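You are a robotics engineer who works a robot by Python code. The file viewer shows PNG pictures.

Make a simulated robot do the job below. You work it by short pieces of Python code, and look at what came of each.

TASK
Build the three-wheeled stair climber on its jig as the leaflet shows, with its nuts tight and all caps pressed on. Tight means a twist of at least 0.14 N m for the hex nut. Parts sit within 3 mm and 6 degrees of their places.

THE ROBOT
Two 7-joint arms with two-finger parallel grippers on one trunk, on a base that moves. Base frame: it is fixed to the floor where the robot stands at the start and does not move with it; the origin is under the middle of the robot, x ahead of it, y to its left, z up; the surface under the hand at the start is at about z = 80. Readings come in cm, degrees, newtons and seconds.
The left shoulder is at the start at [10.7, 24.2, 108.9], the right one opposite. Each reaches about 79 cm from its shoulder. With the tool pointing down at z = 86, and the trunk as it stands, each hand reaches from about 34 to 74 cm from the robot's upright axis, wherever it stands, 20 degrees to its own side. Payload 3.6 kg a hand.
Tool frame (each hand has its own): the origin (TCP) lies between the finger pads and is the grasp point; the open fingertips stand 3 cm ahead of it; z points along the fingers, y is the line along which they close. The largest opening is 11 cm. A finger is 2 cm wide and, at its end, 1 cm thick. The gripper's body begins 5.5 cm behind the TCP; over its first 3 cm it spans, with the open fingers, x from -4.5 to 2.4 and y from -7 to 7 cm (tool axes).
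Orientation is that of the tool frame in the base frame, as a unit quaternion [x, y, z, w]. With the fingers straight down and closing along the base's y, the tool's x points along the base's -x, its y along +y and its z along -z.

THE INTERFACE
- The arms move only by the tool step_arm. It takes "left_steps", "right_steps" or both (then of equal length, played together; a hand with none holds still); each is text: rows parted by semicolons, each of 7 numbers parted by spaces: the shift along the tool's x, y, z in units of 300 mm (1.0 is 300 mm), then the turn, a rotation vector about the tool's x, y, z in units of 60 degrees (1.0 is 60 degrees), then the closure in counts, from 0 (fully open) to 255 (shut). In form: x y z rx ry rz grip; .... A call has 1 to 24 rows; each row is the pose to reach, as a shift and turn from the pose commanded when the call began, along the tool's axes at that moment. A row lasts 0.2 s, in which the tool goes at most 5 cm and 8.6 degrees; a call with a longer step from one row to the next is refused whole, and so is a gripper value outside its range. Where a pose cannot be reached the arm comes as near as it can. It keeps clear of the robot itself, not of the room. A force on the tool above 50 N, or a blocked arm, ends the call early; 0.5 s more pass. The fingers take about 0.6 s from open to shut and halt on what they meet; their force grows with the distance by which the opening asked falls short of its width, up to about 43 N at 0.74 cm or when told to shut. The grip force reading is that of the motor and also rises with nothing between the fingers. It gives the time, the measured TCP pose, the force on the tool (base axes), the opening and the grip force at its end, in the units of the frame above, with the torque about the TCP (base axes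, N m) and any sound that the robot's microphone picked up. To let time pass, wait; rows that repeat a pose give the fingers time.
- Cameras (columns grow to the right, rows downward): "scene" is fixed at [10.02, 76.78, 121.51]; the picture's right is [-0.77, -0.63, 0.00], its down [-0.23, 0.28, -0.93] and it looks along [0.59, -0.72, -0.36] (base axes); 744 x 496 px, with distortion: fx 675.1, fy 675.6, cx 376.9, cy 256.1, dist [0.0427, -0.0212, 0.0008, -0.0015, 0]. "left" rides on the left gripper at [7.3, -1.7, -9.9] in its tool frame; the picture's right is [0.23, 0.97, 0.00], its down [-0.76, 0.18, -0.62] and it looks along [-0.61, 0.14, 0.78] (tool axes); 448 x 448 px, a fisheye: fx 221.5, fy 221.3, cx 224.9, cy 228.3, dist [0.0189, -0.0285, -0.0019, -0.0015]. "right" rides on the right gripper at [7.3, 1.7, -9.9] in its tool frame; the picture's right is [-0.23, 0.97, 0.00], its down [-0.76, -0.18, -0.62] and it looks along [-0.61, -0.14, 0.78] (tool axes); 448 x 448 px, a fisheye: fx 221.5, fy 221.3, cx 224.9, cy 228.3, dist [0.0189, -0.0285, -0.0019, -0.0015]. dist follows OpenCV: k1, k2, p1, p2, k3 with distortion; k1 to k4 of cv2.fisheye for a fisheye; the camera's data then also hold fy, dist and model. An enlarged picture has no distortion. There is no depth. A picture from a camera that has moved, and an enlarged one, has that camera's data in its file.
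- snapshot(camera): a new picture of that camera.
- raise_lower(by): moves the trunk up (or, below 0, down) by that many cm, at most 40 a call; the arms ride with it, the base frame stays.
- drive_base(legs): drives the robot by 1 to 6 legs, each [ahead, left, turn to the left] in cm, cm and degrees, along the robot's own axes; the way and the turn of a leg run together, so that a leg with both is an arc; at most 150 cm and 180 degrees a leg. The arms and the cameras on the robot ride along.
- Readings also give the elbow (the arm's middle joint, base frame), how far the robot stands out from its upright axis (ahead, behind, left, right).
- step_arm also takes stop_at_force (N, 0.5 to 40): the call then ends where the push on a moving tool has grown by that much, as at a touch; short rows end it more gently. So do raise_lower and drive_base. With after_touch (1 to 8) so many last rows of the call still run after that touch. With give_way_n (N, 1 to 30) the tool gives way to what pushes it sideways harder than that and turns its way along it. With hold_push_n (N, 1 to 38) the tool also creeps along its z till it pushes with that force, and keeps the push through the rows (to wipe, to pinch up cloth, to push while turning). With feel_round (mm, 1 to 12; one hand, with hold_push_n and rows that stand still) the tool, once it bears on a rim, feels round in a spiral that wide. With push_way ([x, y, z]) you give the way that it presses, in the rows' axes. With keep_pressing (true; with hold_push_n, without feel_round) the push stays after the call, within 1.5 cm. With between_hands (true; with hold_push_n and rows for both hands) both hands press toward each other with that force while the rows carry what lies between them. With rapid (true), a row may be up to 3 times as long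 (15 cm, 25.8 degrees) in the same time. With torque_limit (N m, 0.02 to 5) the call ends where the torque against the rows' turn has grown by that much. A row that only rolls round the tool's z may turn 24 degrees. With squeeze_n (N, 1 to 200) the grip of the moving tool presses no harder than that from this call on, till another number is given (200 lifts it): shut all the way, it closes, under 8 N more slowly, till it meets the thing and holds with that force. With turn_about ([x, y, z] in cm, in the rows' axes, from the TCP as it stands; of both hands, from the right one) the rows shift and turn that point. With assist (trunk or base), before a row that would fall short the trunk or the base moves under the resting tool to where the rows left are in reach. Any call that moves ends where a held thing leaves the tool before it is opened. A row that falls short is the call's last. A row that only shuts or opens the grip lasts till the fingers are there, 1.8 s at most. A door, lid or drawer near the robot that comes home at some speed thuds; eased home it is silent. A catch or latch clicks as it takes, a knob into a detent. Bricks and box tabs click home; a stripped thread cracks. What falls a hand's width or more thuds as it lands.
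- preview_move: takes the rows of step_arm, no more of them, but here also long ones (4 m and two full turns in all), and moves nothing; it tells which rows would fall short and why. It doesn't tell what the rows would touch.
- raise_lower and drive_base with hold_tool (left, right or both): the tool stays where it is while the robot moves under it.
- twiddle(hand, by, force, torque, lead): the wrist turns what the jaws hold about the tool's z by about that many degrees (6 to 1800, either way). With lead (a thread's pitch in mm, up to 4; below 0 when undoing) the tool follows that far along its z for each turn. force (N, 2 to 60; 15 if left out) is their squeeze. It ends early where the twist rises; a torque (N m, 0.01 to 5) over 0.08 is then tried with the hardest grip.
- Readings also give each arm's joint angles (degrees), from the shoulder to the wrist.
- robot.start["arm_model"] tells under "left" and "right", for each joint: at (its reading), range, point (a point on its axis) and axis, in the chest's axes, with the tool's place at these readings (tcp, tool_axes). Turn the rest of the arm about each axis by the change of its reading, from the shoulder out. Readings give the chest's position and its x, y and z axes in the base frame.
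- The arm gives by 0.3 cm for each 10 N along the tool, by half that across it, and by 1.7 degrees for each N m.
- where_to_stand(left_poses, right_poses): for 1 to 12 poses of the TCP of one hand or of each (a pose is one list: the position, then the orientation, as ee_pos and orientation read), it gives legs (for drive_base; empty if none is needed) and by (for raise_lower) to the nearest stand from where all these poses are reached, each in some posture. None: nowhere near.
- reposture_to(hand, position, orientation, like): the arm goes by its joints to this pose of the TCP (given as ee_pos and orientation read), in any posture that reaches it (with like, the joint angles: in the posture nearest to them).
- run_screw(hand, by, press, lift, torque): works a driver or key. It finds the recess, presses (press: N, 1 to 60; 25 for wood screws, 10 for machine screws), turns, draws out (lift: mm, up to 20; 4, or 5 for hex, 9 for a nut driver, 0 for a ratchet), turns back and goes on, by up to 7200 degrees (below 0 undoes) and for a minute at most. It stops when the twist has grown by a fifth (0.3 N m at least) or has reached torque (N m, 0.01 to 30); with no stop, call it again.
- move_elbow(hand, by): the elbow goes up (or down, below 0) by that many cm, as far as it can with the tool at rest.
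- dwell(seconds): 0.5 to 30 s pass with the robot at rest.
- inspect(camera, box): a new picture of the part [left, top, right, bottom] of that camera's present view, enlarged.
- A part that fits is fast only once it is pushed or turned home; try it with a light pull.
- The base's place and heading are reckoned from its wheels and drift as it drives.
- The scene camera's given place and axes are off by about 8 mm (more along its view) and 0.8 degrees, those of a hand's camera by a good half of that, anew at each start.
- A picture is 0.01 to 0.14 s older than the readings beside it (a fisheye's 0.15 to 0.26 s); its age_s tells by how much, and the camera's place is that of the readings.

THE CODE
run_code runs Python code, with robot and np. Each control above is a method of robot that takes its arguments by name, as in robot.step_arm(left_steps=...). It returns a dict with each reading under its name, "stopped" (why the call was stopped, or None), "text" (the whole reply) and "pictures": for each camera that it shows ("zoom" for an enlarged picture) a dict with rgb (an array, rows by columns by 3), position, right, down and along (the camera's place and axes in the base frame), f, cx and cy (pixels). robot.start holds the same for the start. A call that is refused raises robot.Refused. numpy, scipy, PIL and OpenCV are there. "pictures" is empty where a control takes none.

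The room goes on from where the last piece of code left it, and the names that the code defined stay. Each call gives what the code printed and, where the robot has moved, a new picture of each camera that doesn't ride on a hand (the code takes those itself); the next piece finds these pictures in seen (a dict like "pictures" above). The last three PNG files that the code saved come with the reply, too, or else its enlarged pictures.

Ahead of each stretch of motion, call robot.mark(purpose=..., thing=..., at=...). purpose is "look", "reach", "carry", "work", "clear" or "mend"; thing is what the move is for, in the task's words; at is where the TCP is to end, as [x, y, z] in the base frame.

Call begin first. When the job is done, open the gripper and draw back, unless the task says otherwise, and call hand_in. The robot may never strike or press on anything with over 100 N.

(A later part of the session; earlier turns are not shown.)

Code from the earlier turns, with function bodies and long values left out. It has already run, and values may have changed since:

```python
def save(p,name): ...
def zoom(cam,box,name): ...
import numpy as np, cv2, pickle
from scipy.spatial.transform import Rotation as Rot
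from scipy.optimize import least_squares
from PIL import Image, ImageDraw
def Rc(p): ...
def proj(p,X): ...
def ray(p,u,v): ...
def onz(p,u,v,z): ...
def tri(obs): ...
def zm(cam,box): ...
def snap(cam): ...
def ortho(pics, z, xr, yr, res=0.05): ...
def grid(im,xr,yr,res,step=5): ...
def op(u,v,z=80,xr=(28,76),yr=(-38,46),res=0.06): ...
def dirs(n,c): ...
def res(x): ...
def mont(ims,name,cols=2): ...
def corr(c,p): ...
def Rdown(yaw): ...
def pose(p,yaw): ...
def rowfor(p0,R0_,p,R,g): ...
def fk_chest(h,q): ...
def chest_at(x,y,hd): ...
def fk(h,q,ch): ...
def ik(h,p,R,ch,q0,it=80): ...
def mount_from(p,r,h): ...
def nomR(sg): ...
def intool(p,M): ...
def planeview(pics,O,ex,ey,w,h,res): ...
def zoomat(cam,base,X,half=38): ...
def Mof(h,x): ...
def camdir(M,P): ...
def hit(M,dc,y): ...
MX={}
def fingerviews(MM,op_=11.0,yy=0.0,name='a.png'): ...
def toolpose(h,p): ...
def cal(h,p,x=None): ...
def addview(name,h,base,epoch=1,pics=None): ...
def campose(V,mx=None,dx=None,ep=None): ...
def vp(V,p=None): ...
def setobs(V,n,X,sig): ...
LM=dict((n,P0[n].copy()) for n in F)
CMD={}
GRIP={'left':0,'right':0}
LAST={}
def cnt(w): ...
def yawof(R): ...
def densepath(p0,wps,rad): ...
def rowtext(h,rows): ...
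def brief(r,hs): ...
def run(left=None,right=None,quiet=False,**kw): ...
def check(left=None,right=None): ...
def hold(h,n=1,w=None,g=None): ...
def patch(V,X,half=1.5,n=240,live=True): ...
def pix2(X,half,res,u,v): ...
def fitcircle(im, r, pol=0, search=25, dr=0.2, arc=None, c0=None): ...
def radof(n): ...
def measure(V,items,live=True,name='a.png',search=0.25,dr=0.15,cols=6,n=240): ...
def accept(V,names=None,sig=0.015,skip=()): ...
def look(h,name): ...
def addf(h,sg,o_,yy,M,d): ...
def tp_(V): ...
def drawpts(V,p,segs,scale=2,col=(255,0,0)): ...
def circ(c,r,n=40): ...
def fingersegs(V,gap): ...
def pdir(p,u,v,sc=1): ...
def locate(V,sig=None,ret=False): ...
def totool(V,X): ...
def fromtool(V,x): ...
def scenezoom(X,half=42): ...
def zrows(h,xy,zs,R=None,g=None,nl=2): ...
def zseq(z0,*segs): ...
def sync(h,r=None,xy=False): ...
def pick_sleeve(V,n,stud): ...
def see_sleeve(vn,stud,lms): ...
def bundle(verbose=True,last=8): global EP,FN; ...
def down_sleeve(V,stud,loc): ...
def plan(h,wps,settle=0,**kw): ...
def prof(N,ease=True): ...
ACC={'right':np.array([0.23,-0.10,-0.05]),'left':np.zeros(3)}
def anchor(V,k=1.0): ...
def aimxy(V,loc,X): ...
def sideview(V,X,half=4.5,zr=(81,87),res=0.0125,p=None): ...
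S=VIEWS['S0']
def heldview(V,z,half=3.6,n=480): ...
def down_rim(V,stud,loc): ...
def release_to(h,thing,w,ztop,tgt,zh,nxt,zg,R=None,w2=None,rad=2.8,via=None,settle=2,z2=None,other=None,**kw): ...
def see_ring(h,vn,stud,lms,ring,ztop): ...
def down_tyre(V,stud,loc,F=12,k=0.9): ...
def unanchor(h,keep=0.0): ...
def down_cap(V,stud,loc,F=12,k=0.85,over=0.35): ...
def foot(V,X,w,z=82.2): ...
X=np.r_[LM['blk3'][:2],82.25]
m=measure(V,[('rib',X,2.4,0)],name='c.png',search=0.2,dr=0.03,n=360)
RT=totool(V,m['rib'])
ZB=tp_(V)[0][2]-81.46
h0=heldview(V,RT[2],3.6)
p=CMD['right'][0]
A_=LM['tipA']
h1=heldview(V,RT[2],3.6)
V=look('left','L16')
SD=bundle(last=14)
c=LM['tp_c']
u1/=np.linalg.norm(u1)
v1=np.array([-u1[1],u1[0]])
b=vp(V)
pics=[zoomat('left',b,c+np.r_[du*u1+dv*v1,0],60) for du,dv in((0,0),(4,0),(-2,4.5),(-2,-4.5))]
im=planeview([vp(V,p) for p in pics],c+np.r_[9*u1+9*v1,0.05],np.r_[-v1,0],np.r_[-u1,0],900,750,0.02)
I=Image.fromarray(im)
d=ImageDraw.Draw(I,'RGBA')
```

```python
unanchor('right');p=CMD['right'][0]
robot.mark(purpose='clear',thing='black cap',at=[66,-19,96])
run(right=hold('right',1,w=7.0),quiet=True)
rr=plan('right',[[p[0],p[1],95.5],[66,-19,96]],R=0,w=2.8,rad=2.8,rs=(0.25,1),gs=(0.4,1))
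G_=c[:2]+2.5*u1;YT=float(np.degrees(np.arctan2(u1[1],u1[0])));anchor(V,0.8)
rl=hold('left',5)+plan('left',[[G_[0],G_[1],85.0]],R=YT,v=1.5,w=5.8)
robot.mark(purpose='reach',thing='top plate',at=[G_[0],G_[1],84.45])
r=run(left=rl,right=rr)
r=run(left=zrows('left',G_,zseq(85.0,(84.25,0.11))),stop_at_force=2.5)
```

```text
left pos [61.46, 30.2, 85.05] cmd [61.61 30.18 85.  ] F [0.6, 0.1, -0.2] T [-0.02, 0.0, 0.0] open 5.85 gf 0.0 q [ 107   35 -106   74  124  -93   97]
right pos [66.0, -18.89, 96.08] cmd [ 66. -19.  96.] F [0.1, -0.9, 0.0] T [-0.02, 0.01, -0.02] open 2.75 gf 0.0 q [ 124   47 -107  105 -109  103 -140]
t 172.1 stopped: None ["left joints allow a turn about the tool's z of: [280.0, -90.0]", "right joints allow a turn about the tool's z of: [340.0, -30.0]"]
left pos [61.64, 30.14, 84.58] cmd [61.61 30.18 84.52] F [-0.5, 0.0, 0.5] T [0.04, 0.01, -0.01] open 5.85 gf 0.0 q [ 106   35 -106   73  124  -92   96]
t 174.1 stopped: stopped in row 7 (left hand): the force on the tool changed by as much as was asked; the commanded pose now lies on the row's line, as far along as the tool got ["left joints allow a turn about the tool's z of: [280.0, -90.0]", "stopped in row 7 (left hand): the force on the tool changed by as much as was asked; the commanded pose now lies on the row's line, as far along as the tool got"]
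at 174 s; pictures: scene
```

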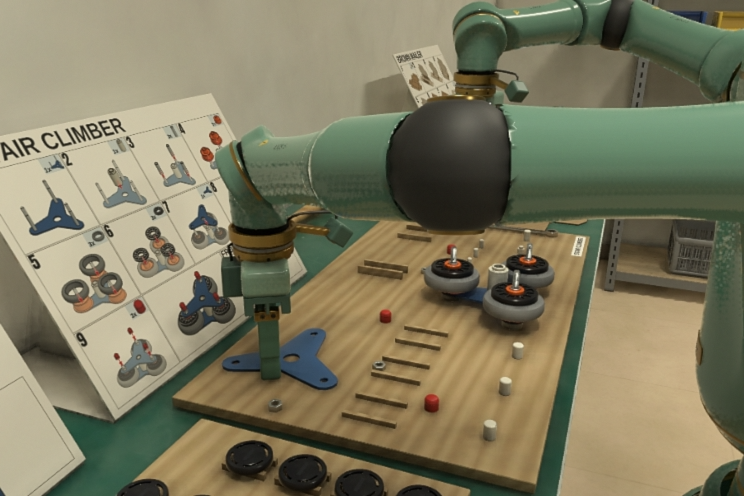

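```python
r=run(left=hold('left',3,g=255),squeeze_n=200)
V=look('left','L17')
m=measure(V,['tp_c','tp_1','tp_2','tp_3','nut1','nut2'],name='a.png',search=0.3,dr=0.05);accept(V,['nut1','nut2']);locate(V)
m=measure(V,['tp_c','tp_1','tp_2','tp_3'],name=None,search=0.3,dr=0.05)
PT={n:totool(V,m[n]) for n in m};print(PT)
mont([sideview(S,np.r_[G_+2.3*v1,0],zr=(79.5,85.5))],'b.png',1)
```

```text
left pos [61.57, 30.15, 84.56] cmd [61.61 30.18 84.52] F [0.0, -1.1, -0.1] T [-0.04, 0.0, 0.05] open 4.55 gf 42.8 q [ 106   35 -106   74  123  -92   97]
t 175.0 stopped: None ["left joints allow a turn about the tool's z of: [280.0, -90.0]"]
L17 tool [61.575 30.108 84.485] minus cmd [-0.03  -0.072 -0.04 ] rot err [-0.037  0.022  0.017]
located [61.557 30.179 84.496] dx [-0.018  0.071  0.011] [ 0.003  0.007 -0.035] res {'nut1': 0.001, 'nut2': 0.01}
{'tp_c': array([ 2.458, -0.002,  2.668]), 'tp_1': array([-3.76 ,  0.007,  2.662]), 'tp_2': array([ 5.534, -5.377,  2.662]), 'tp_3': array([5.544, 5.36 , 2.663])}
at 175 s; pictures: scene, a.png, b.png
```

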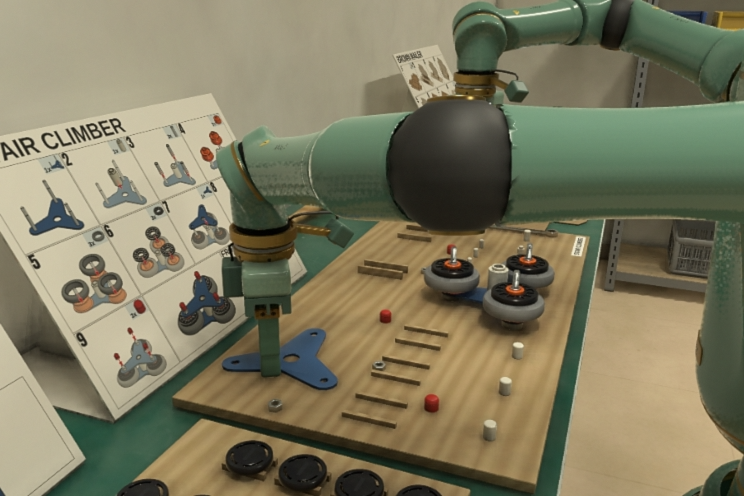

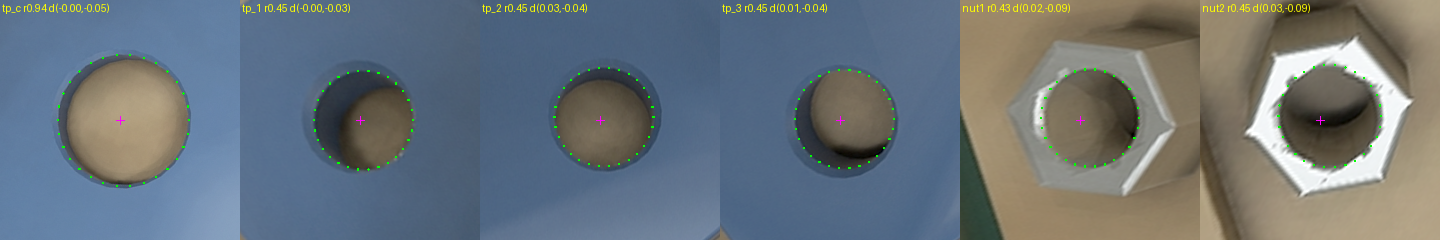

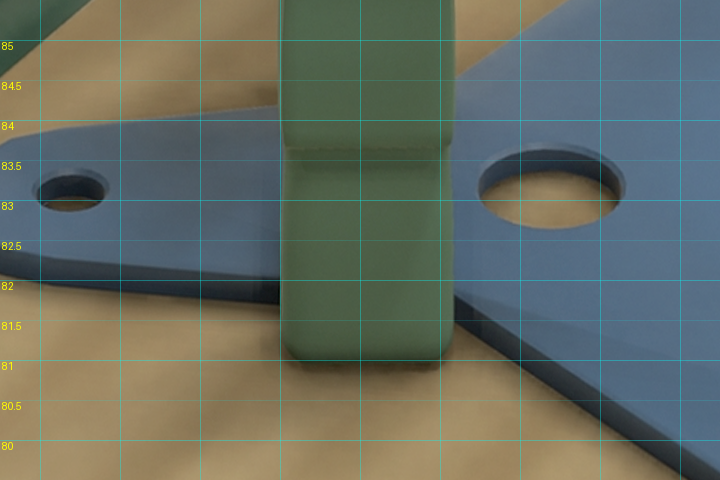

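```python
def platepose(V,PT,name='a.png',search=0.35):
    m=measure(V,[(n,fromtool(V,PT[n]),*radof(n)) for n in PT],name=name,search=search,dr=0.06)
    M=Mof(V['h'],MX[V['h']]);D={n:(lambda d:d/np.linalg.norm(d))(totool(V,m[n])-M[0]) for n in m};c0=PT['tp_c']
    def f(x):
        R=Rot.from_rotvec(x[3:]);return np.concatenate([np.cross(D[n],c0+x[:3]+R.apply(PT[n]-c0)-M[0]) for n in m])
    o=least_squares(f,np.zeros(6));R=Rot.from_rotvec(o.x[3:]);print('plate moved',o.x[:3],'deg',np.degrees(o.x[3:]),'res',np.abs(o.fun).max().round(3))
    return {n:c0+o.x[:3]+R.apply(PT[n]-c0) for n in PT},R
p=CMD['left'][0]
robot.mark(purpose='carry',thing='top plate',at=[51.9,0.85,89.8])
r=run(left=plan('left',[[p[0],p[1],87.0]],v=0.9,settle=1))
V=look('left','L18');PT1,Rp=platepose(V,PT)
save(scenezoom(LM['tp_c']+[0,0,2],55),'b.png')
```

```text
left pos [61.77, 30.2, 86.93] cmd [61.61 30.18 87.  ] F [0.1, -0.7, -2.2] T [0.05, -0.02, 0.0] open 4.55 gf 42.5 q [ 109   35 -105   74  126  -95   98]
t 176.3 stopped: None ["left joints allow a turn about the tool's z of: [300.0, -90.0]"]
L18 tool [61.755 30.13  86.966] minus cmd [ 0.15  -0.049 -0.034] rot err [0.009 0.047 0.022]
plate moved [-0.005  0.003  0.051] deg [-0.853 -0.494  0.057] res 0.027
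at 176 s; pictures: scene, a.png, b.png
```

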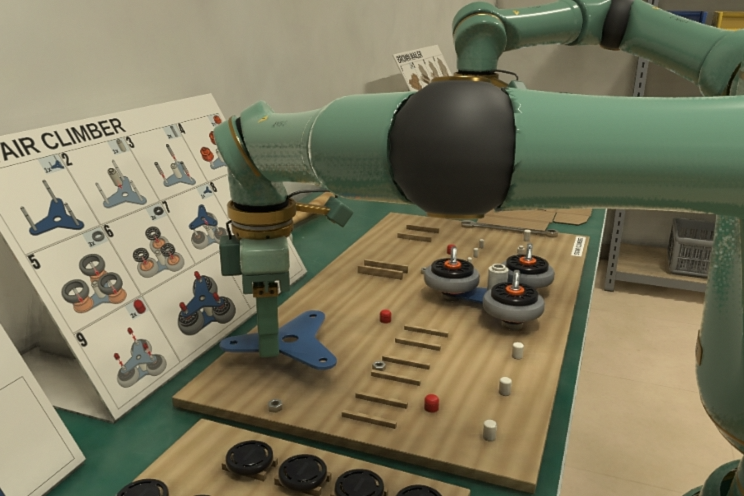

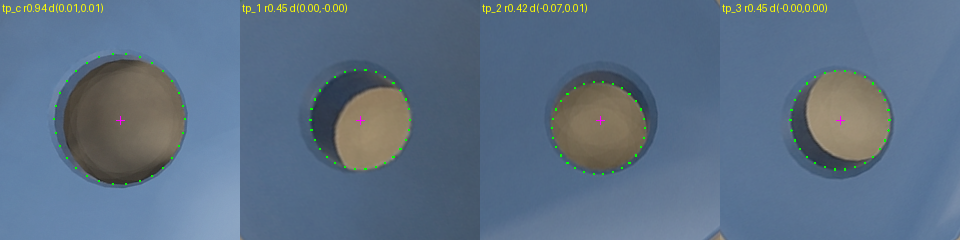

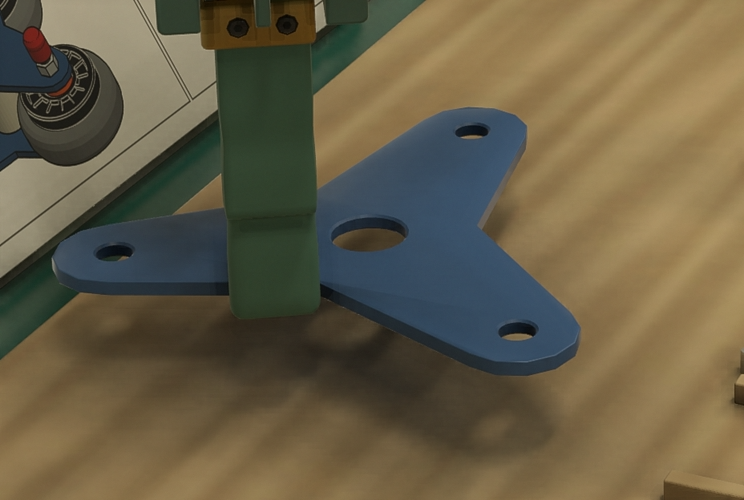

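```python
PAIR=[('tp_1','tipA'),('tp_2','tipB'),('tp_3','tipC')]
def platefit(t,Rm,PT):
    P=np.array([(Rm@PT[a])[:2] for a,b in PAIR]);Q=np.array([LM[b][:2] for a,b in PAIR])
    Pc=P-P.mean(0);Qc=Q-Q.mean(0);a=np.arctan2((Pc[:,0]*Qc[:,1]-Pc[:,1]*Qc[:,0]).sum(),(Pc*Qc).sum())
    R2=np.array([[np.cos(a),-np.sin(a)],[np.sin(a),np.cos(a)]]);xy=Q.mean(0)-R2@P.mean(0)
    print('fit res',np.linalg.norm(P@R2.T+xy-Q,axis=1));return xy,np.degrees(a)
unanchor('left',0.0)
xy,da=platefit(None,CMD['left'][1].as_matrix(),PT);print(xy,da)
Rg=Rot.from_euler('z',da,degrees=True)*CMD['left'][1];p=CMD['left'][0]
rows=plan('left',[[p[0],p[1],93],[xy[0],xy[1],95],[xy[0],xy[1],92.7]],R=Rg,rs=(0.1,0.85),rad=3.5,v=3.0,settle=2);check(left=rows)
r=run(left=rows)
V=look('left','L19');PT1,Rp=platepose(V,PT,'b.png')
measure(V,['tipA','tipB','tipC','peg3','peg2','nut2','nut3','sp1'],name='a.png',search=0.25,dr=0.05)
Image.fromarray(V['base']['rgb']).resize((896,896),Image.LANCZOS).save('c.png')
```

```text
fit res [0.008 0.007 0.002]
[51.853  0.823] -30.968107085763794
every row is in reach
left pos [52.0, 0.91, 92.71] cmd [51.85  0.82 92.7 ] F [0.0, -0.1, -1.7] T [-0.02, -0.06, -0.03] open 4.55 gf 43.2 q [ 119   12 -102  105  130  -93  118]
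t 179.8 stopped: None ["left joints allow a turn about the tool's z of: [330.0, -90.0]"]
L19 tool [52.08   0.823 92.622] minus cmd [ 0.226  0.    -0.078] rot err [0.022 0.095 0.086]
plate moved [-0.002  0.012  0.051] deg [-0.548 -0.511  0.117] res 0.02
at 180 s; pictures: scene, b.png, a.png, c.png
```

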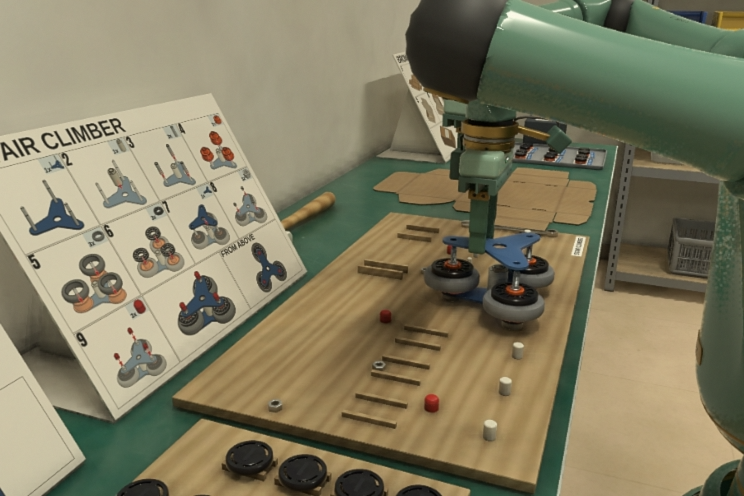

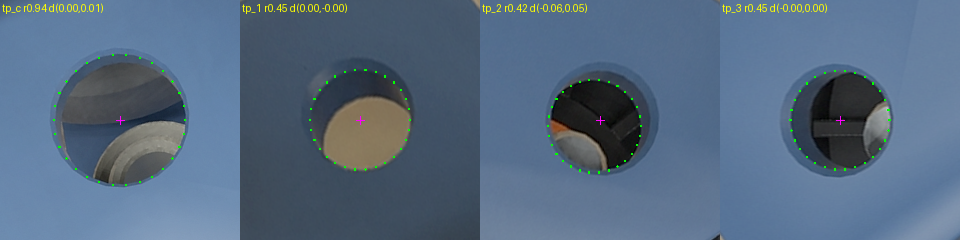

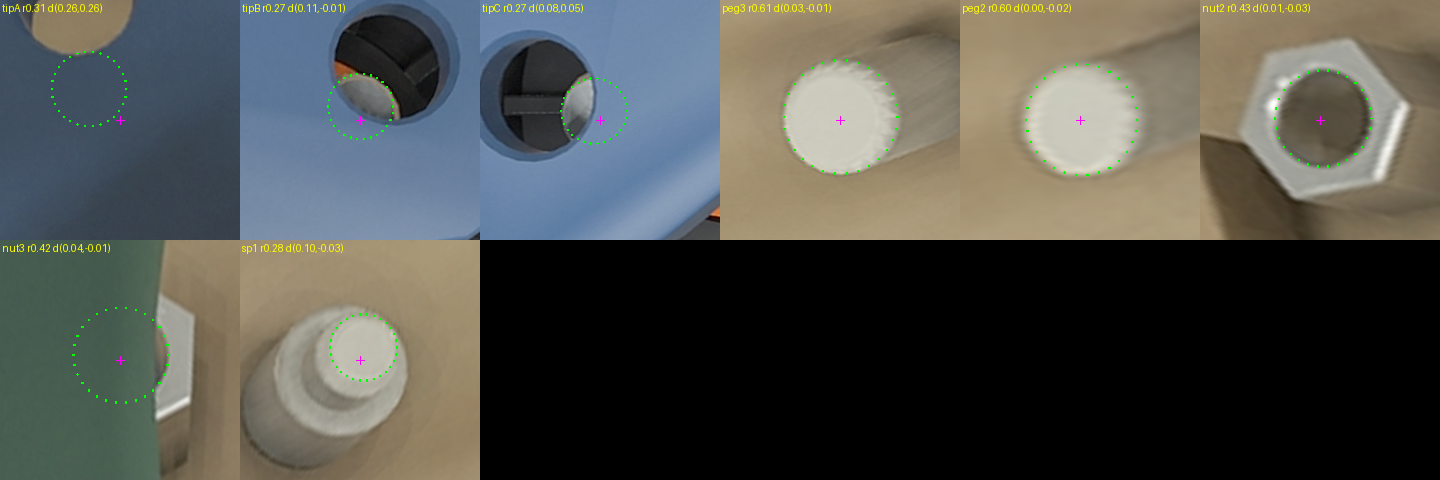

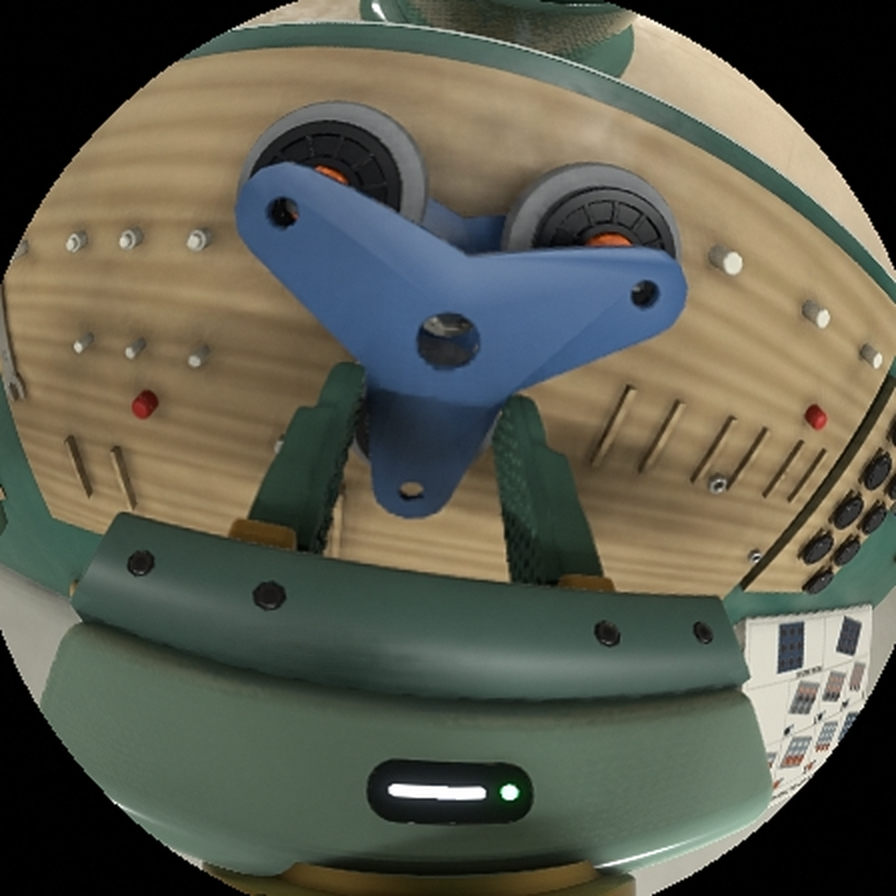

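```python
accept(V,['peg3','peg2','nut2','nut3']);locate(V)
t,Rm=tp_(V);xy,da=platefit(None,Rm,PT);print(xy-t[:2],da)
anchor(V,0.7);Rg=Rot.from_euler('z',da*0.7,degrees=True)*CMD['left'][1]
zt=89.0+3.05;zs=86.79+3.05
rows=zrows('left',xy,zseq(CMD['left'][0][2],(zt+0.2,0.2),(zt-0.5,0.14),(zs+0.6,0.3),(zs-0.2,0.13)),R=Rg);print(len(rows))
r=run(left=rows,stop_at_force=6)
V=look('left','L20');PT1,Rp=platepose(V,PT,'b.png')
save(scenezoom([49.5,0,86.5],50),'a.png')
```

```text
located [52.057  0.83  92.615] dx [-0.022  0.007 -0.007] [ 0.023  0.011 -0.019] res {'peg3': 0.013, 'peg2': 0.016, 'nut2': 0.009, 'nut3': 0.005}
fit res [0.008 0.007 0.002]
[-0.199 -0.009] -0.06672859993102398
18
left pos [51.76, 0.8, 89.72] cmd [51.86  0.82 89.64] F [1.5, -0.6, 0.6] T [0.04, -0.07, 0.06] open 4.55 gf 42.6 q [ 116   12 -104  106  126  -91  119]
t 183.8 stopped: None ["left joints allow a turn about the tool's z of: [330.0, -100.0]"]
L20 tool [51.76   0.838 89.738] minus cmd [-0.098  0.017  0.098] rot err [0.034 0.043 0.21 ]
plate moved [ 0.049 -0.002 -0.092] deg [-0.234 -1.178 -0.146] res 0.025
at 184 s; pictures: scene, b.png, a.png
```

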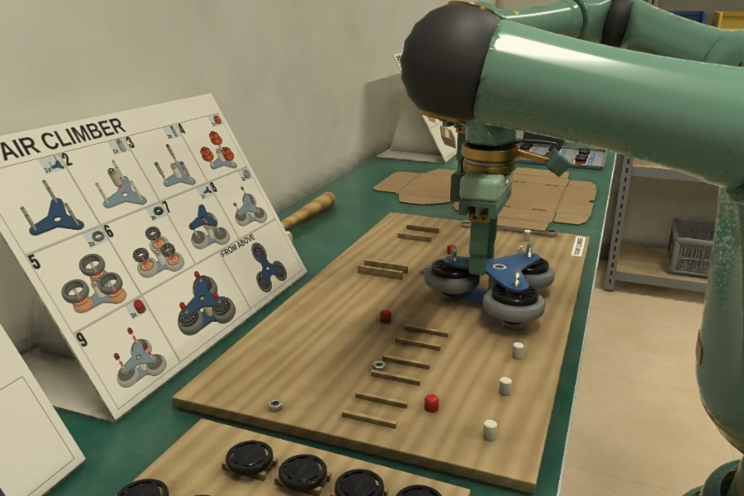

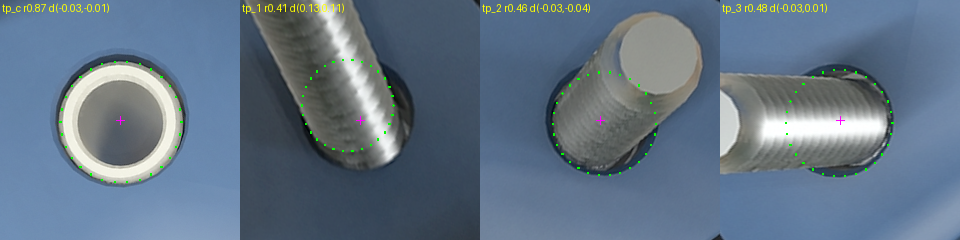

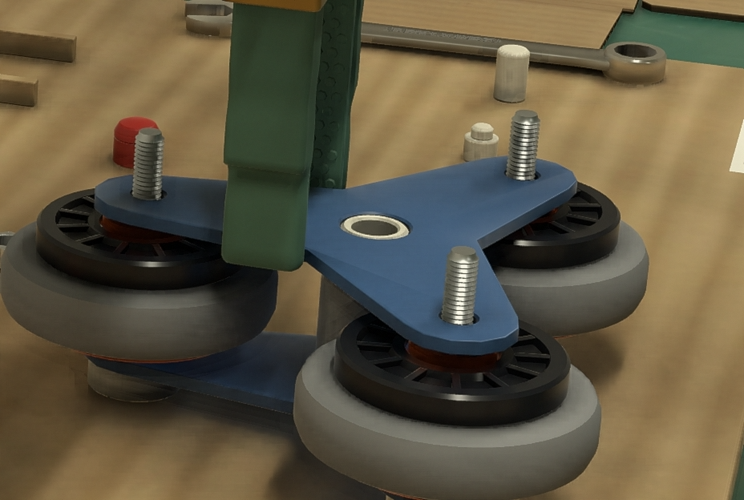

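```python
unanchor('left',0.3)
X=LM['nut1']
r=release_to('left','top plate',5.8,95,X,87.3,'hex nut',84.6,R=29,w2=2.3,z2=93.5)
def hexfit(V,X,name=None,half=1.3,n=390):
    im,res=patch(V,X,half,n);g=cv2.GaussianBlur(im.astype(np.float32),(0,0),1.5);best=(-1,)
    tt=np.linspace(-0.28,0.28,9)
    def sc(cx,cy,th):
        a=np.radians(th+60*np.arange(6))[:,None];out=[]
        for r_ in(0.65+0.02,0.65-0.02):
            x=(r_*np.cos(a)-tt*np.sin(a)).ravel();y=(r_*np.sin(a)+tt*np.cos(a)).ravel()
            u=(cx[:,None]-y/res).astype(np.float32);v=(cy[:,None]-x/res).astype(np.float32);out.append(cv2.remap(g,u,v,cv2.INTER_LINEAR))
        return np.sqrt(np.linalg.norm(out[0]-out[1],axis=-1)).mean(-1)
    gx,gy=np.meshgrid(np.arange(-36,37,2.)+n/2,np.arange(-36,37,2.)+n/2);gx=gx.ravel();gy=gy.ravel()
    for th in np.arange(0,60,1.5):
        S_=sc(gx,gy,th);k=S_.argmax()
        if S_[k]>best[0]:best=(S_[k],gx[k],gy[k],th)
    _,cx,cy,th=best;I=Image.fromarray(im);d=ImageDraw.Draw(I)
    a=np.radians(th+30+60*np.arange(7));d.line(list(zip(cx-0.75*np.sin(a)/res,cy-0.75*np.cos(a)/res)),fill=(0,255,0))
    if name:I.save(name)
    return pix2(X,half,res,cx,cy),th,I
V=look('left','L21');measure(V,['nut1','nut2','peg1'],name='a.png',search=0.3,dr=0.05);accept(V,['nut1','nut2']);locate(V)
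Y,th,I=hexfit(V,LM['nut1']+[0,0,0.0]);print(Y,th)
mont([I,scenezoom([49.5,0,86.5],50)],'b.png',2)
```

```text
left pos [54.27, 36.03, 87.22] cmd [54.39 36.05 87.3 ] F [0.2, -0.3, 0.2] T [0.04, -0.01, -0.02] open 2.36 gf 0.1 q [ 109   52 -102   89  123  -98   78]
t 187.9 stopped: None ["left joints allow a turn about the tool's z of: [260.0, -100.0]"]
L21 tool [54.319 35.944 87.261] minus cmd [-0.069 -0.107 -0.039] rot err [0.107 0.171 0.074]
located [54.323 36.    87.323] dx [0.004 0.056 0.062] [ 0.012 -0.001 -0.035] res {'nut1': 0.02, 'nut2': 0.011}
[54.375 36.037 82.122] 54.0
at 188 s; pictures: scene, a.png, b.png
```

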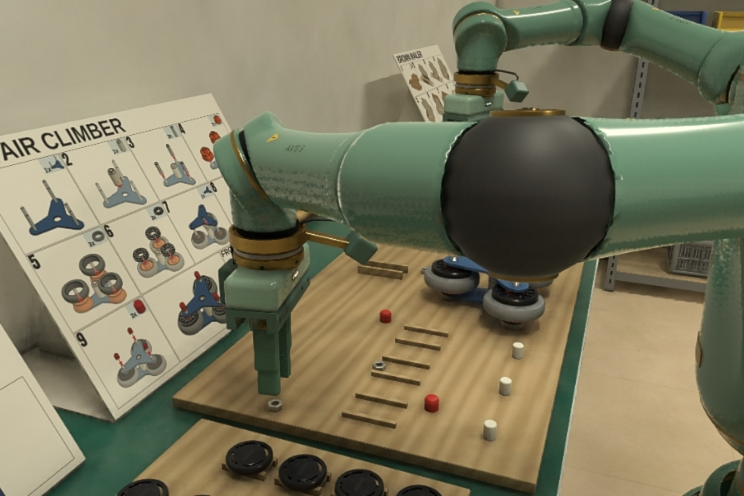

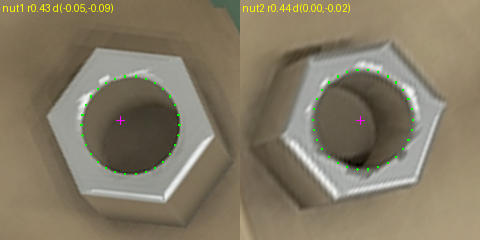

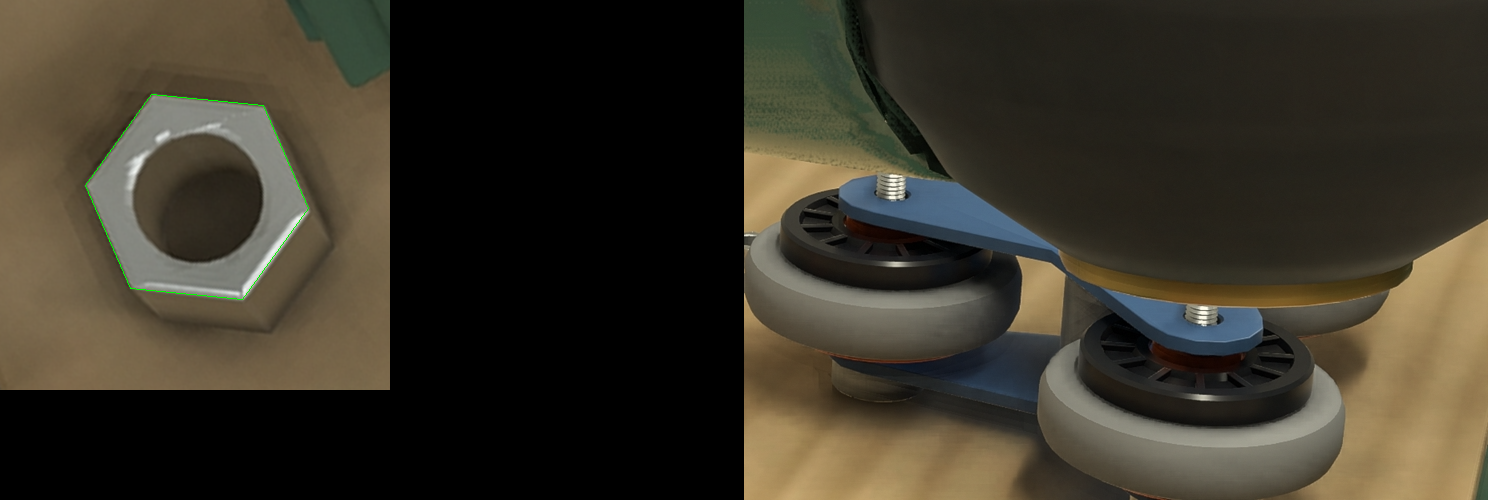

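```python
anchor(V,0.8)
r=run(left=plan('left',[[Y[0]+0.03,Y[1]+0.02,84.58]],R=24,v=1.1,rs=(0,0.6),settle=2))
V=look('left','L22')
Y2,th,I=hexfit(V,LM['nut1'],'a.png');print(totool(V,Y2),th)
```

```text
left pos [54.46, 36.11, 84.61] cmd [54.4  36.06 84.58] F [-0.2, 1.1, -0.2] T [0.0, -0.02, 0.01] open 2.36 gf 0.1 q [ 104   52 -101   88  120  -95   71]
t 189.4 stopped: None ["left joints allow a turn about the tool's z of: [250.0, -110.0]"]
L22 tool [54.471 36.098 84.598] minus cmd [0.066 0.041 0.018] rot err [-0.135  0.117  0.102]
[ 0.026 -0.063  2.476] 54.0
at 189 s; pictures: scene, a.png
```

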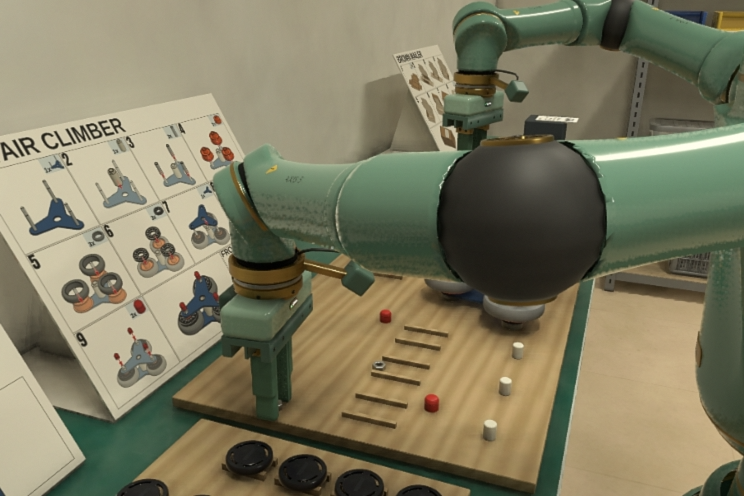

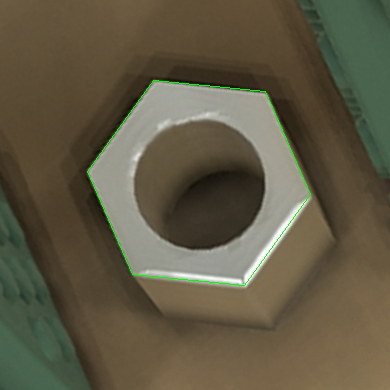

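```python
r=run(left=hold('left',2,g=255),squeeze_n=20)
V=look('left','L23');Y2,th,I0=hexfit(V,LM['nut1']);NT=totool(V,Y2);print(NT,th)
unanchor('left',0.0);p=CMD['left'][0];C_=LM['tipC']
robot.mark(purpose='carry',thing='hex nut',at=[C_[0],C_[1],92.0])
r=run(left=plan('left',[[p[0],p[1],92],[C_[0],C_[1],96],[C_[0],C_[1],93.2]],R=10,rs=(0.1,0.8),rad=3.5,settle=2))
V=look('left','L24')
measure(V,[('tipC',LM['tipC'],0.295,0,(10,170)),'tipA','tipB',('hubtop',LM['hubtop'],0.61,1),'peg3','peg2','nut2'],name='a.png',search=0.3,dr=0.05)
Y2,th,I=hexfit(V,fromtool(V,NT));print(totool(V,Y2),th)
mont([I0,I,scenezoom(LM['tipC'])],'b.png',3)
```

```text
left pos [54.45, 36.08, 84.64] cmd [54.4  36.06 84.58] F [0.1, 0.8, 0.4] T [-0.04, 0.04, 0.0] open 1.25 gf 15.1 q [ 104   52 -101   88  119  -95   71]
t 190.9 stopped: None ["left joints allow a turn about the tool's z of: [250.0, -110.0]"]
L23 tool [54.463 36.07  84.625] minus cmd [0.058 0.013 0.045] rot err [0.094 0.011 0.157]
[-0.078 -0.003  2.503] 54.0
left pos [45.08, 4.1, 93.27] cmd [44.9   4.16 93.2 ] F [-0.1, -0.3, 0.8] T [-0.01, 0.0, 0.01] open 1.23 gf 21.6 q [ 122   22 -101  123  130  -93  119]
t 194.3 stopped: None ["left joints allow a turn about the tool's z of: [330.0, -110.0]"]
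L24 tool [45.088  4.076 93.299] minus cmd [ 0.184 -0.085  0.099] rot err [0.142 0.201 0.284]
[-0.08   0.01   2.503] 39.0
at 194 s; pictures: scene, a.png
```

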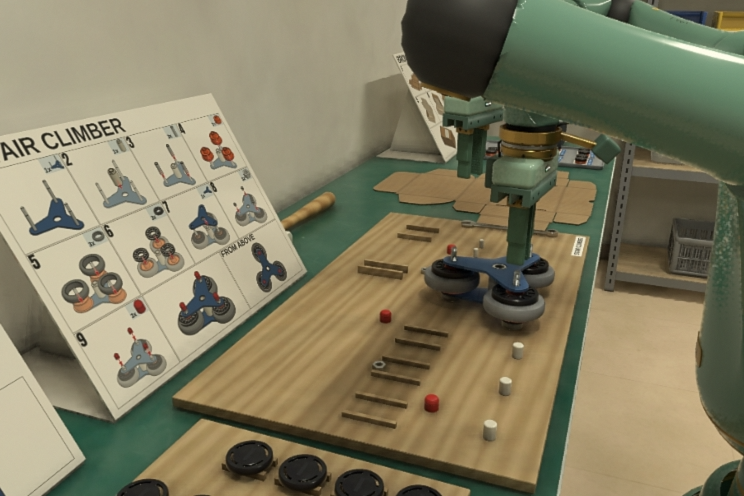

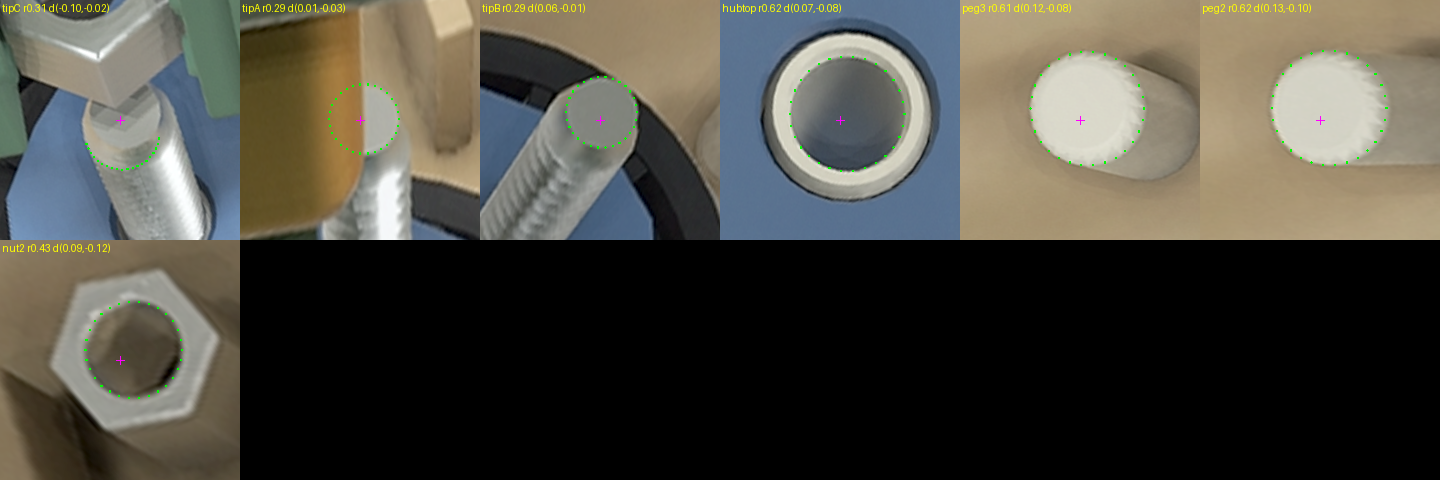

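```python
accept(V,skip=('tipC','hubtop'));locate(V)
def hexsegs(V,loc,zs,th0=90):
    a=np.radians(th0+30+60*np.arange(7));return [np.array([fromtool(V,[loc[0]+0.75*np.cos(x),loc[1]+0.75*np.sin(x),z]) for x in a]) for z in zs]
mont([I0,I],'a.png',2)
drawpts(S,scenezoom(LM['tipC']+[0,0,1]),[circ(LM['tipC'],0.295)]+hexsegs(V,NT,[2.5,3.15]),2).crop((450,250,1050,750)).resize((1200,1000),Image.LANCZOS).save('b.png')
```

```text
located [44.975  4.11  93.366] dx [-0.113  0.034  0.067] [0.025 0.023 0.038] res {'tipA': 0.02, 'tipB': 0.008, 'peg3': 0.016, 'peg2': 0.004, 'nut2': 0.008}
at 194 s; pictures: a.png, b.png
```

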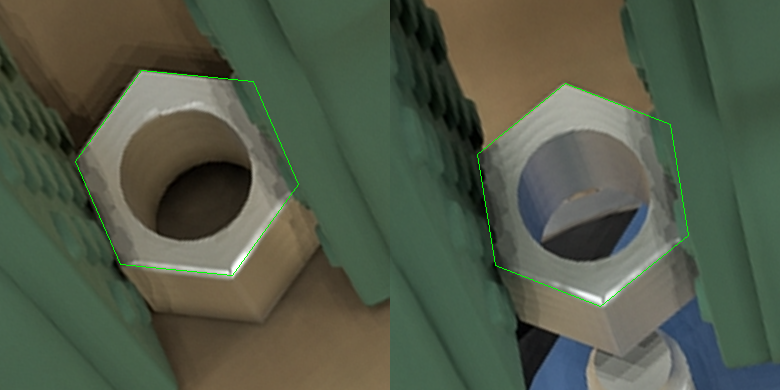

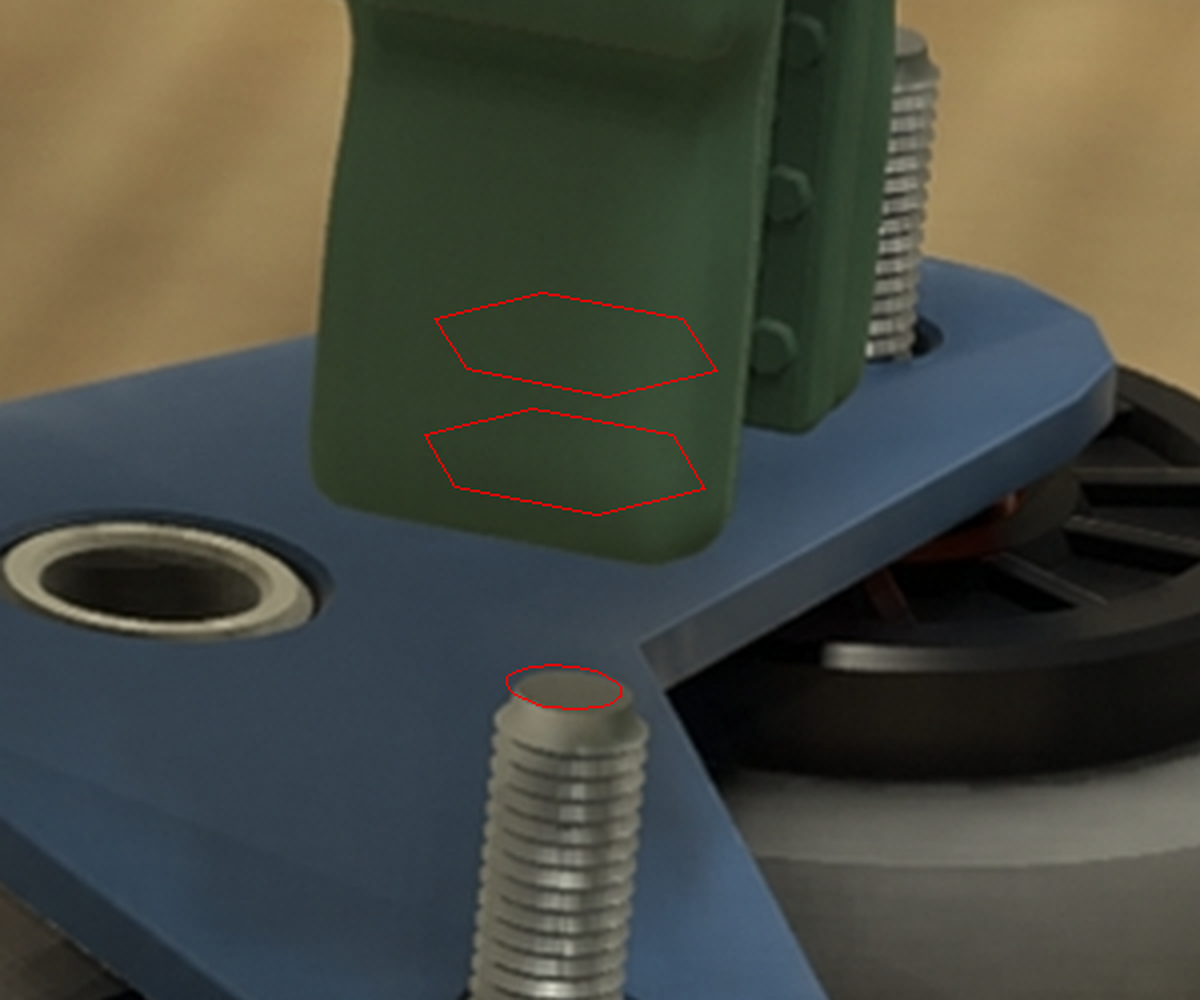

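```python
anchor(V,0.0)
xy=aimxy(V,[-0.05,0,3.1],LM['tipC']);print(xy,CMD['left'][0])
r=run(left=zrows('left',xy,[92.85,92.55,92.4,92.36,92.36,92.36]))
V=look('left','L25')
measure(V,['tipB',('hubtop',LM['hubtop'],0.61,1),'peg3','peg2','nut2'],name='a.png',search=0.3,dr=0.05);accept(V,skip=('hubtop',));locate(V)
print('stud in tool',totool(V,LM['tipC']))
Y2,th,I=hexfit(V,fromtool(V,NT),'b.png');print(totool(V,Y2),th)
```

```text
[44.867  4.142] [44.904  4.16  93.2  ]
left pos [44.93, 4.02, 92.43] cmd [44.87  4.14 92.36] F [0.1, -0.4, -0.4] T [-0.02, 0.0, -0.03] open 1.23 gf 20.2 q [ 121   22 -102  124  128  -92  119]
t 195.6 stopped: None ["left joints allow a turn about the tool's z of: [330.0, -110.0]"]
L25 tool [44.935  4.063 92.375] minus cmd [ 0.068 -0.08   0.015] rot err [0.231 0.131 0.329]
located [44.962  4.114 92.422] dx [0.028 0.051 0.047] [-0.009  0.006  0.018] res {'tipB': 0.011, 'peg3': 0.01, 'peg2': 0.001, 'nut2': 0.007}
stud in tool [0.043 0.042 3.424]
[-0.08   0.01   2.503] 39.0
at 196 s; pictures: scene, a.png, b.png
```

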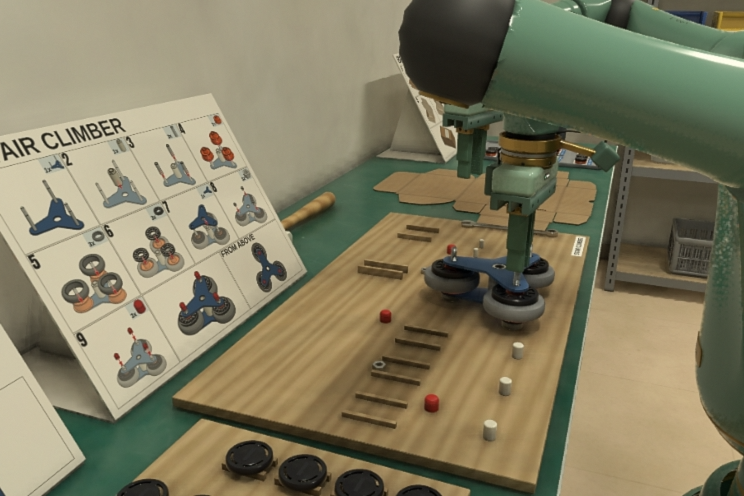

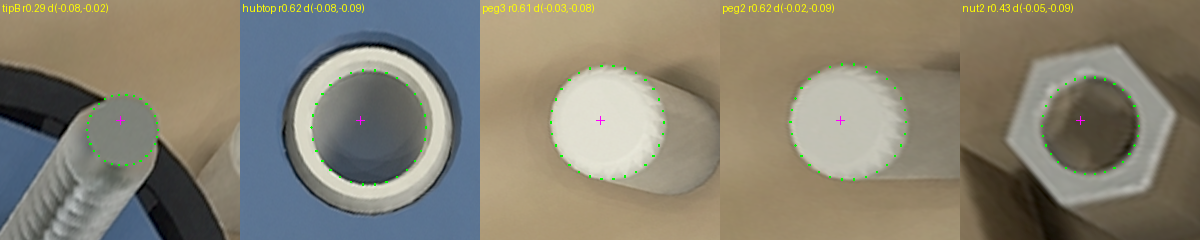

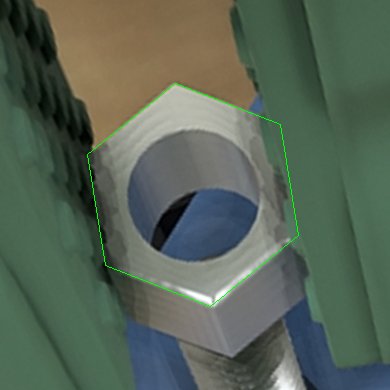

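```python
anchor(V,1.0)
xy=aimxy(V,[-0.06,0.01,3.1],LM['tipC']);print(xy-CMD['left'][0][:2])
r=run(left=zrows('left',xy,zseq(CMD['left'][0][2],(91.5,0.09))),stop_at_force=3)
V=look('left','L26');Y2,th,I=hexfit(V,fromtool(V,NT),'b.png');print(totool(V,Y2),th)
```

```text
[-0.108  0.014]
left pos [44.82, 4.17, 91.58] cmd [44.85  4.13 91.5 ] F [0.3, -0.9, 0.5] T [0.0, 0.02, 0.0] open 1.23 gf 21.1 q [ 120   22 -103  124  126  -92  119]
t 198.0 stopped: None ["left joints allow a turn about the tool's z of: [330.0, -110.0]"]
L26 tool [44.844  4.175 91.55 ] minus cmd [-0.01   0.048  0.05 ] rot err [0.118 0.135 0.319]
[-0.08   0.01   2.503] 39.0
at 198 s; pictures: scene, b.png
```

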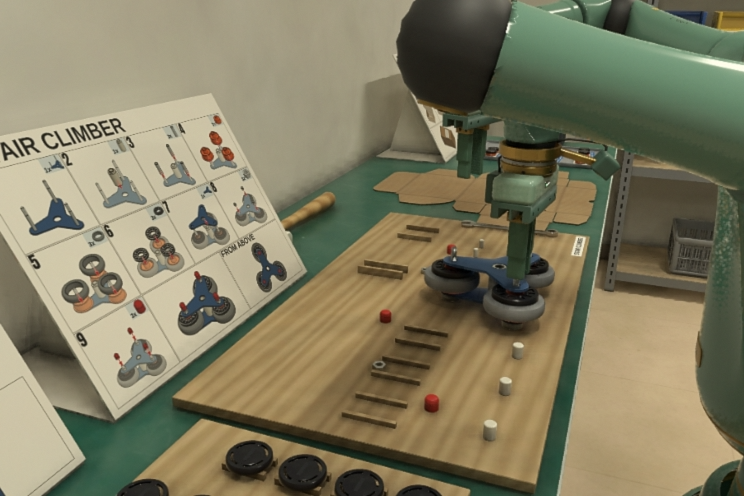

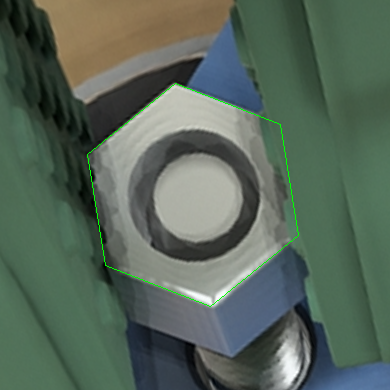

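```python
r=run(left=zrows('left',CMD['left'][0][:2],zseq(CMD['left'][0][2],(90.2,0.1))),stop_at_force=3)
V=look('left','L27');Y2,th,I=hexfit(V,fromtool(V,NT));print(totool(V,Y2),th)
mont([I,scenezoom(LM['tipC']-[0,0,1])],'b.png',2)
```

```text
left pos [44.95, 4.28, 90.77] cmd [44.85  4.13 90.73] F [1.7, 1.6, -1.4] T [0.03, -0.04, 0.01] open 1.23 gf 21.3 q [ 119   22 -103  124  124  -91  119]
t 200.1 stopped: stopped in row 8 (left hand): the force on the tool changed by as much as was asked; the commanded pose now lies on the row's line, as far along as the tool got ["left joints allow a turn about the tool's z of: [330.0, -110.0]", "stopped in row 8 (left hand): the force on the tool changed by as much as was asked; the commanded pose now lies on the row's line, as far along as the tool got"]
L27 tool [44.901  4.233 90.732] minus cmd [0.047 0.105 0.   ] rot err [0.174 0.087 0.316]
[-0.096  0.021  2.504] 40.5
at 200 s; pictures: scene, b.png
```

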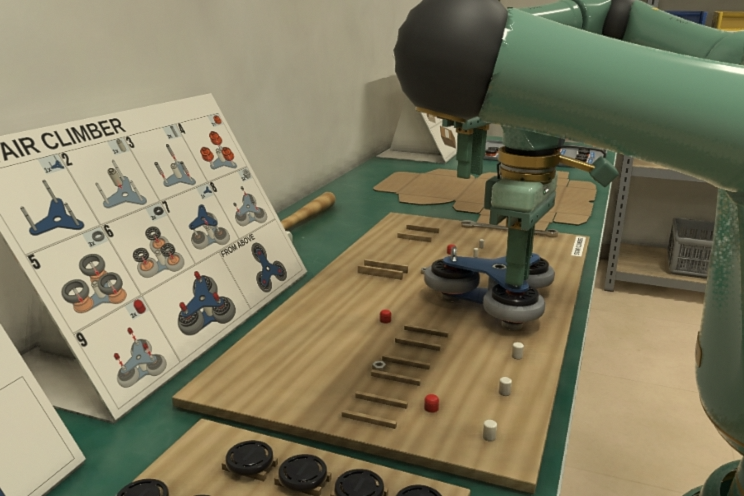

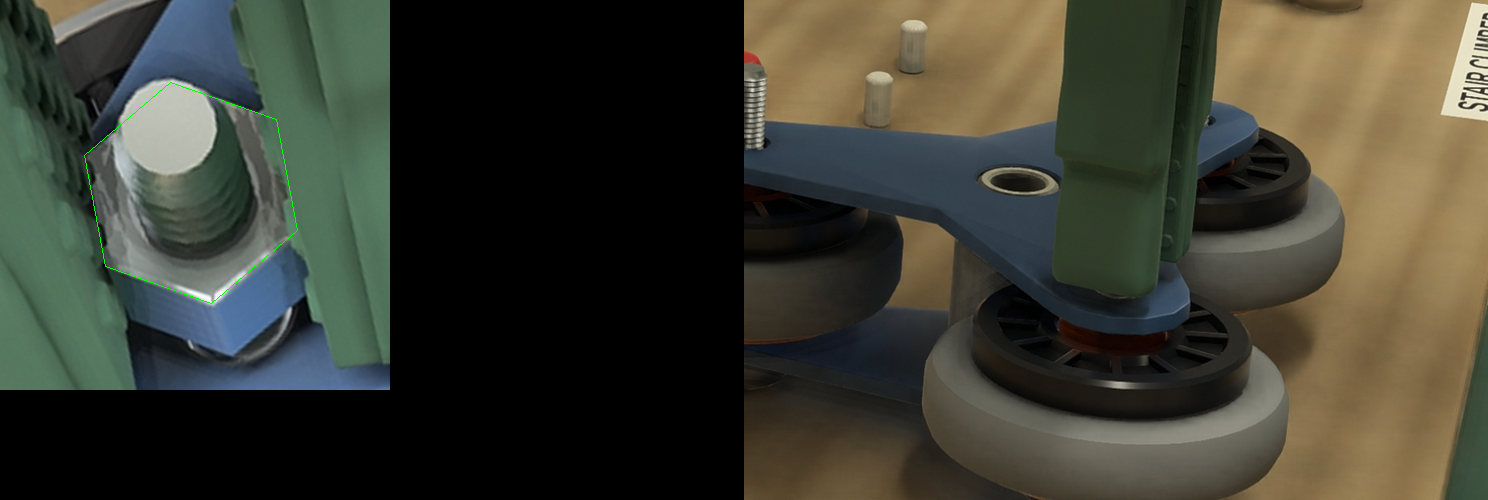

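```python
robot.mark(purpose='work',thing='hex nut',at=[44.9,4.16,90.35])
p,Rq=CMD['left'];pn=p+Rq.apply([-0.07,0.0,0])
r=run(left=[(pn,Rq,cnt(2.0))])
r=robot.twiddle(hand='left',by=720,force=15,torque=0.22,lead=1.25);LAST['r']=r
brief(r,['left']);print(r['left_orientation'])
def resync(h):
    t,Rt=toolpose(h,snap(h));r=LAST['r'];t=(t+np.array(r[h+'_ee_pos']))/2;ya=yawof(Rot.from_matrix(Rt))
    CMD[h]=(t,Rdown(ya));GRIP[h]=cnt(r[h+'_opening']);ACC[h]=np.zeros(3);print('resync',t,ya)
resync('left')
V=look('left','L28');Y2,th,I=hexfit(V,fromtool(V,[0,0,NT[2]]));print(totool(V,Y2),th)
mont([I,scenezoom(LM['tipC']-[0,0,1])],'b.png',2)
```

```text
left pos [44.84, 4.25, 90.66] cmd [44.92  4.14 90.73] F [0.8, -0.6, 0.8] T [0.01, -0.01, 0.01] open 1.96 gf 0.1 q [ 119   22 -103  124  124  -91  119]
t 201.1 stopped: None ["left joints allow a turn about the tool's z of: [330.0, -110.0]"]
left pos [44.91, 4.31, 90.64] cmd [44.92  4.14 90.73] F [0.7, 0.1, 0.7] T [-0.02, 0.05, 0.0] open 2.17 gf 0.1 q [ 112   24  -96  124  125 -100  -57]
t 237.0 stopped: None ['fingers rolled: 720.0', 'strokes: 5']
[0.997, 0.08, 0.001, 0.0]
resync [44.877  4.307 90.675] -170.79974047566535
L28 tool [44.877  4.307 90.675] minus cmd [0. 0. 0.] rot err [-0.066 -0.076 -0.01 ]
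[0.112 0.059 2.504] 39.0
at 237 s; pictures: scene, b.png
```

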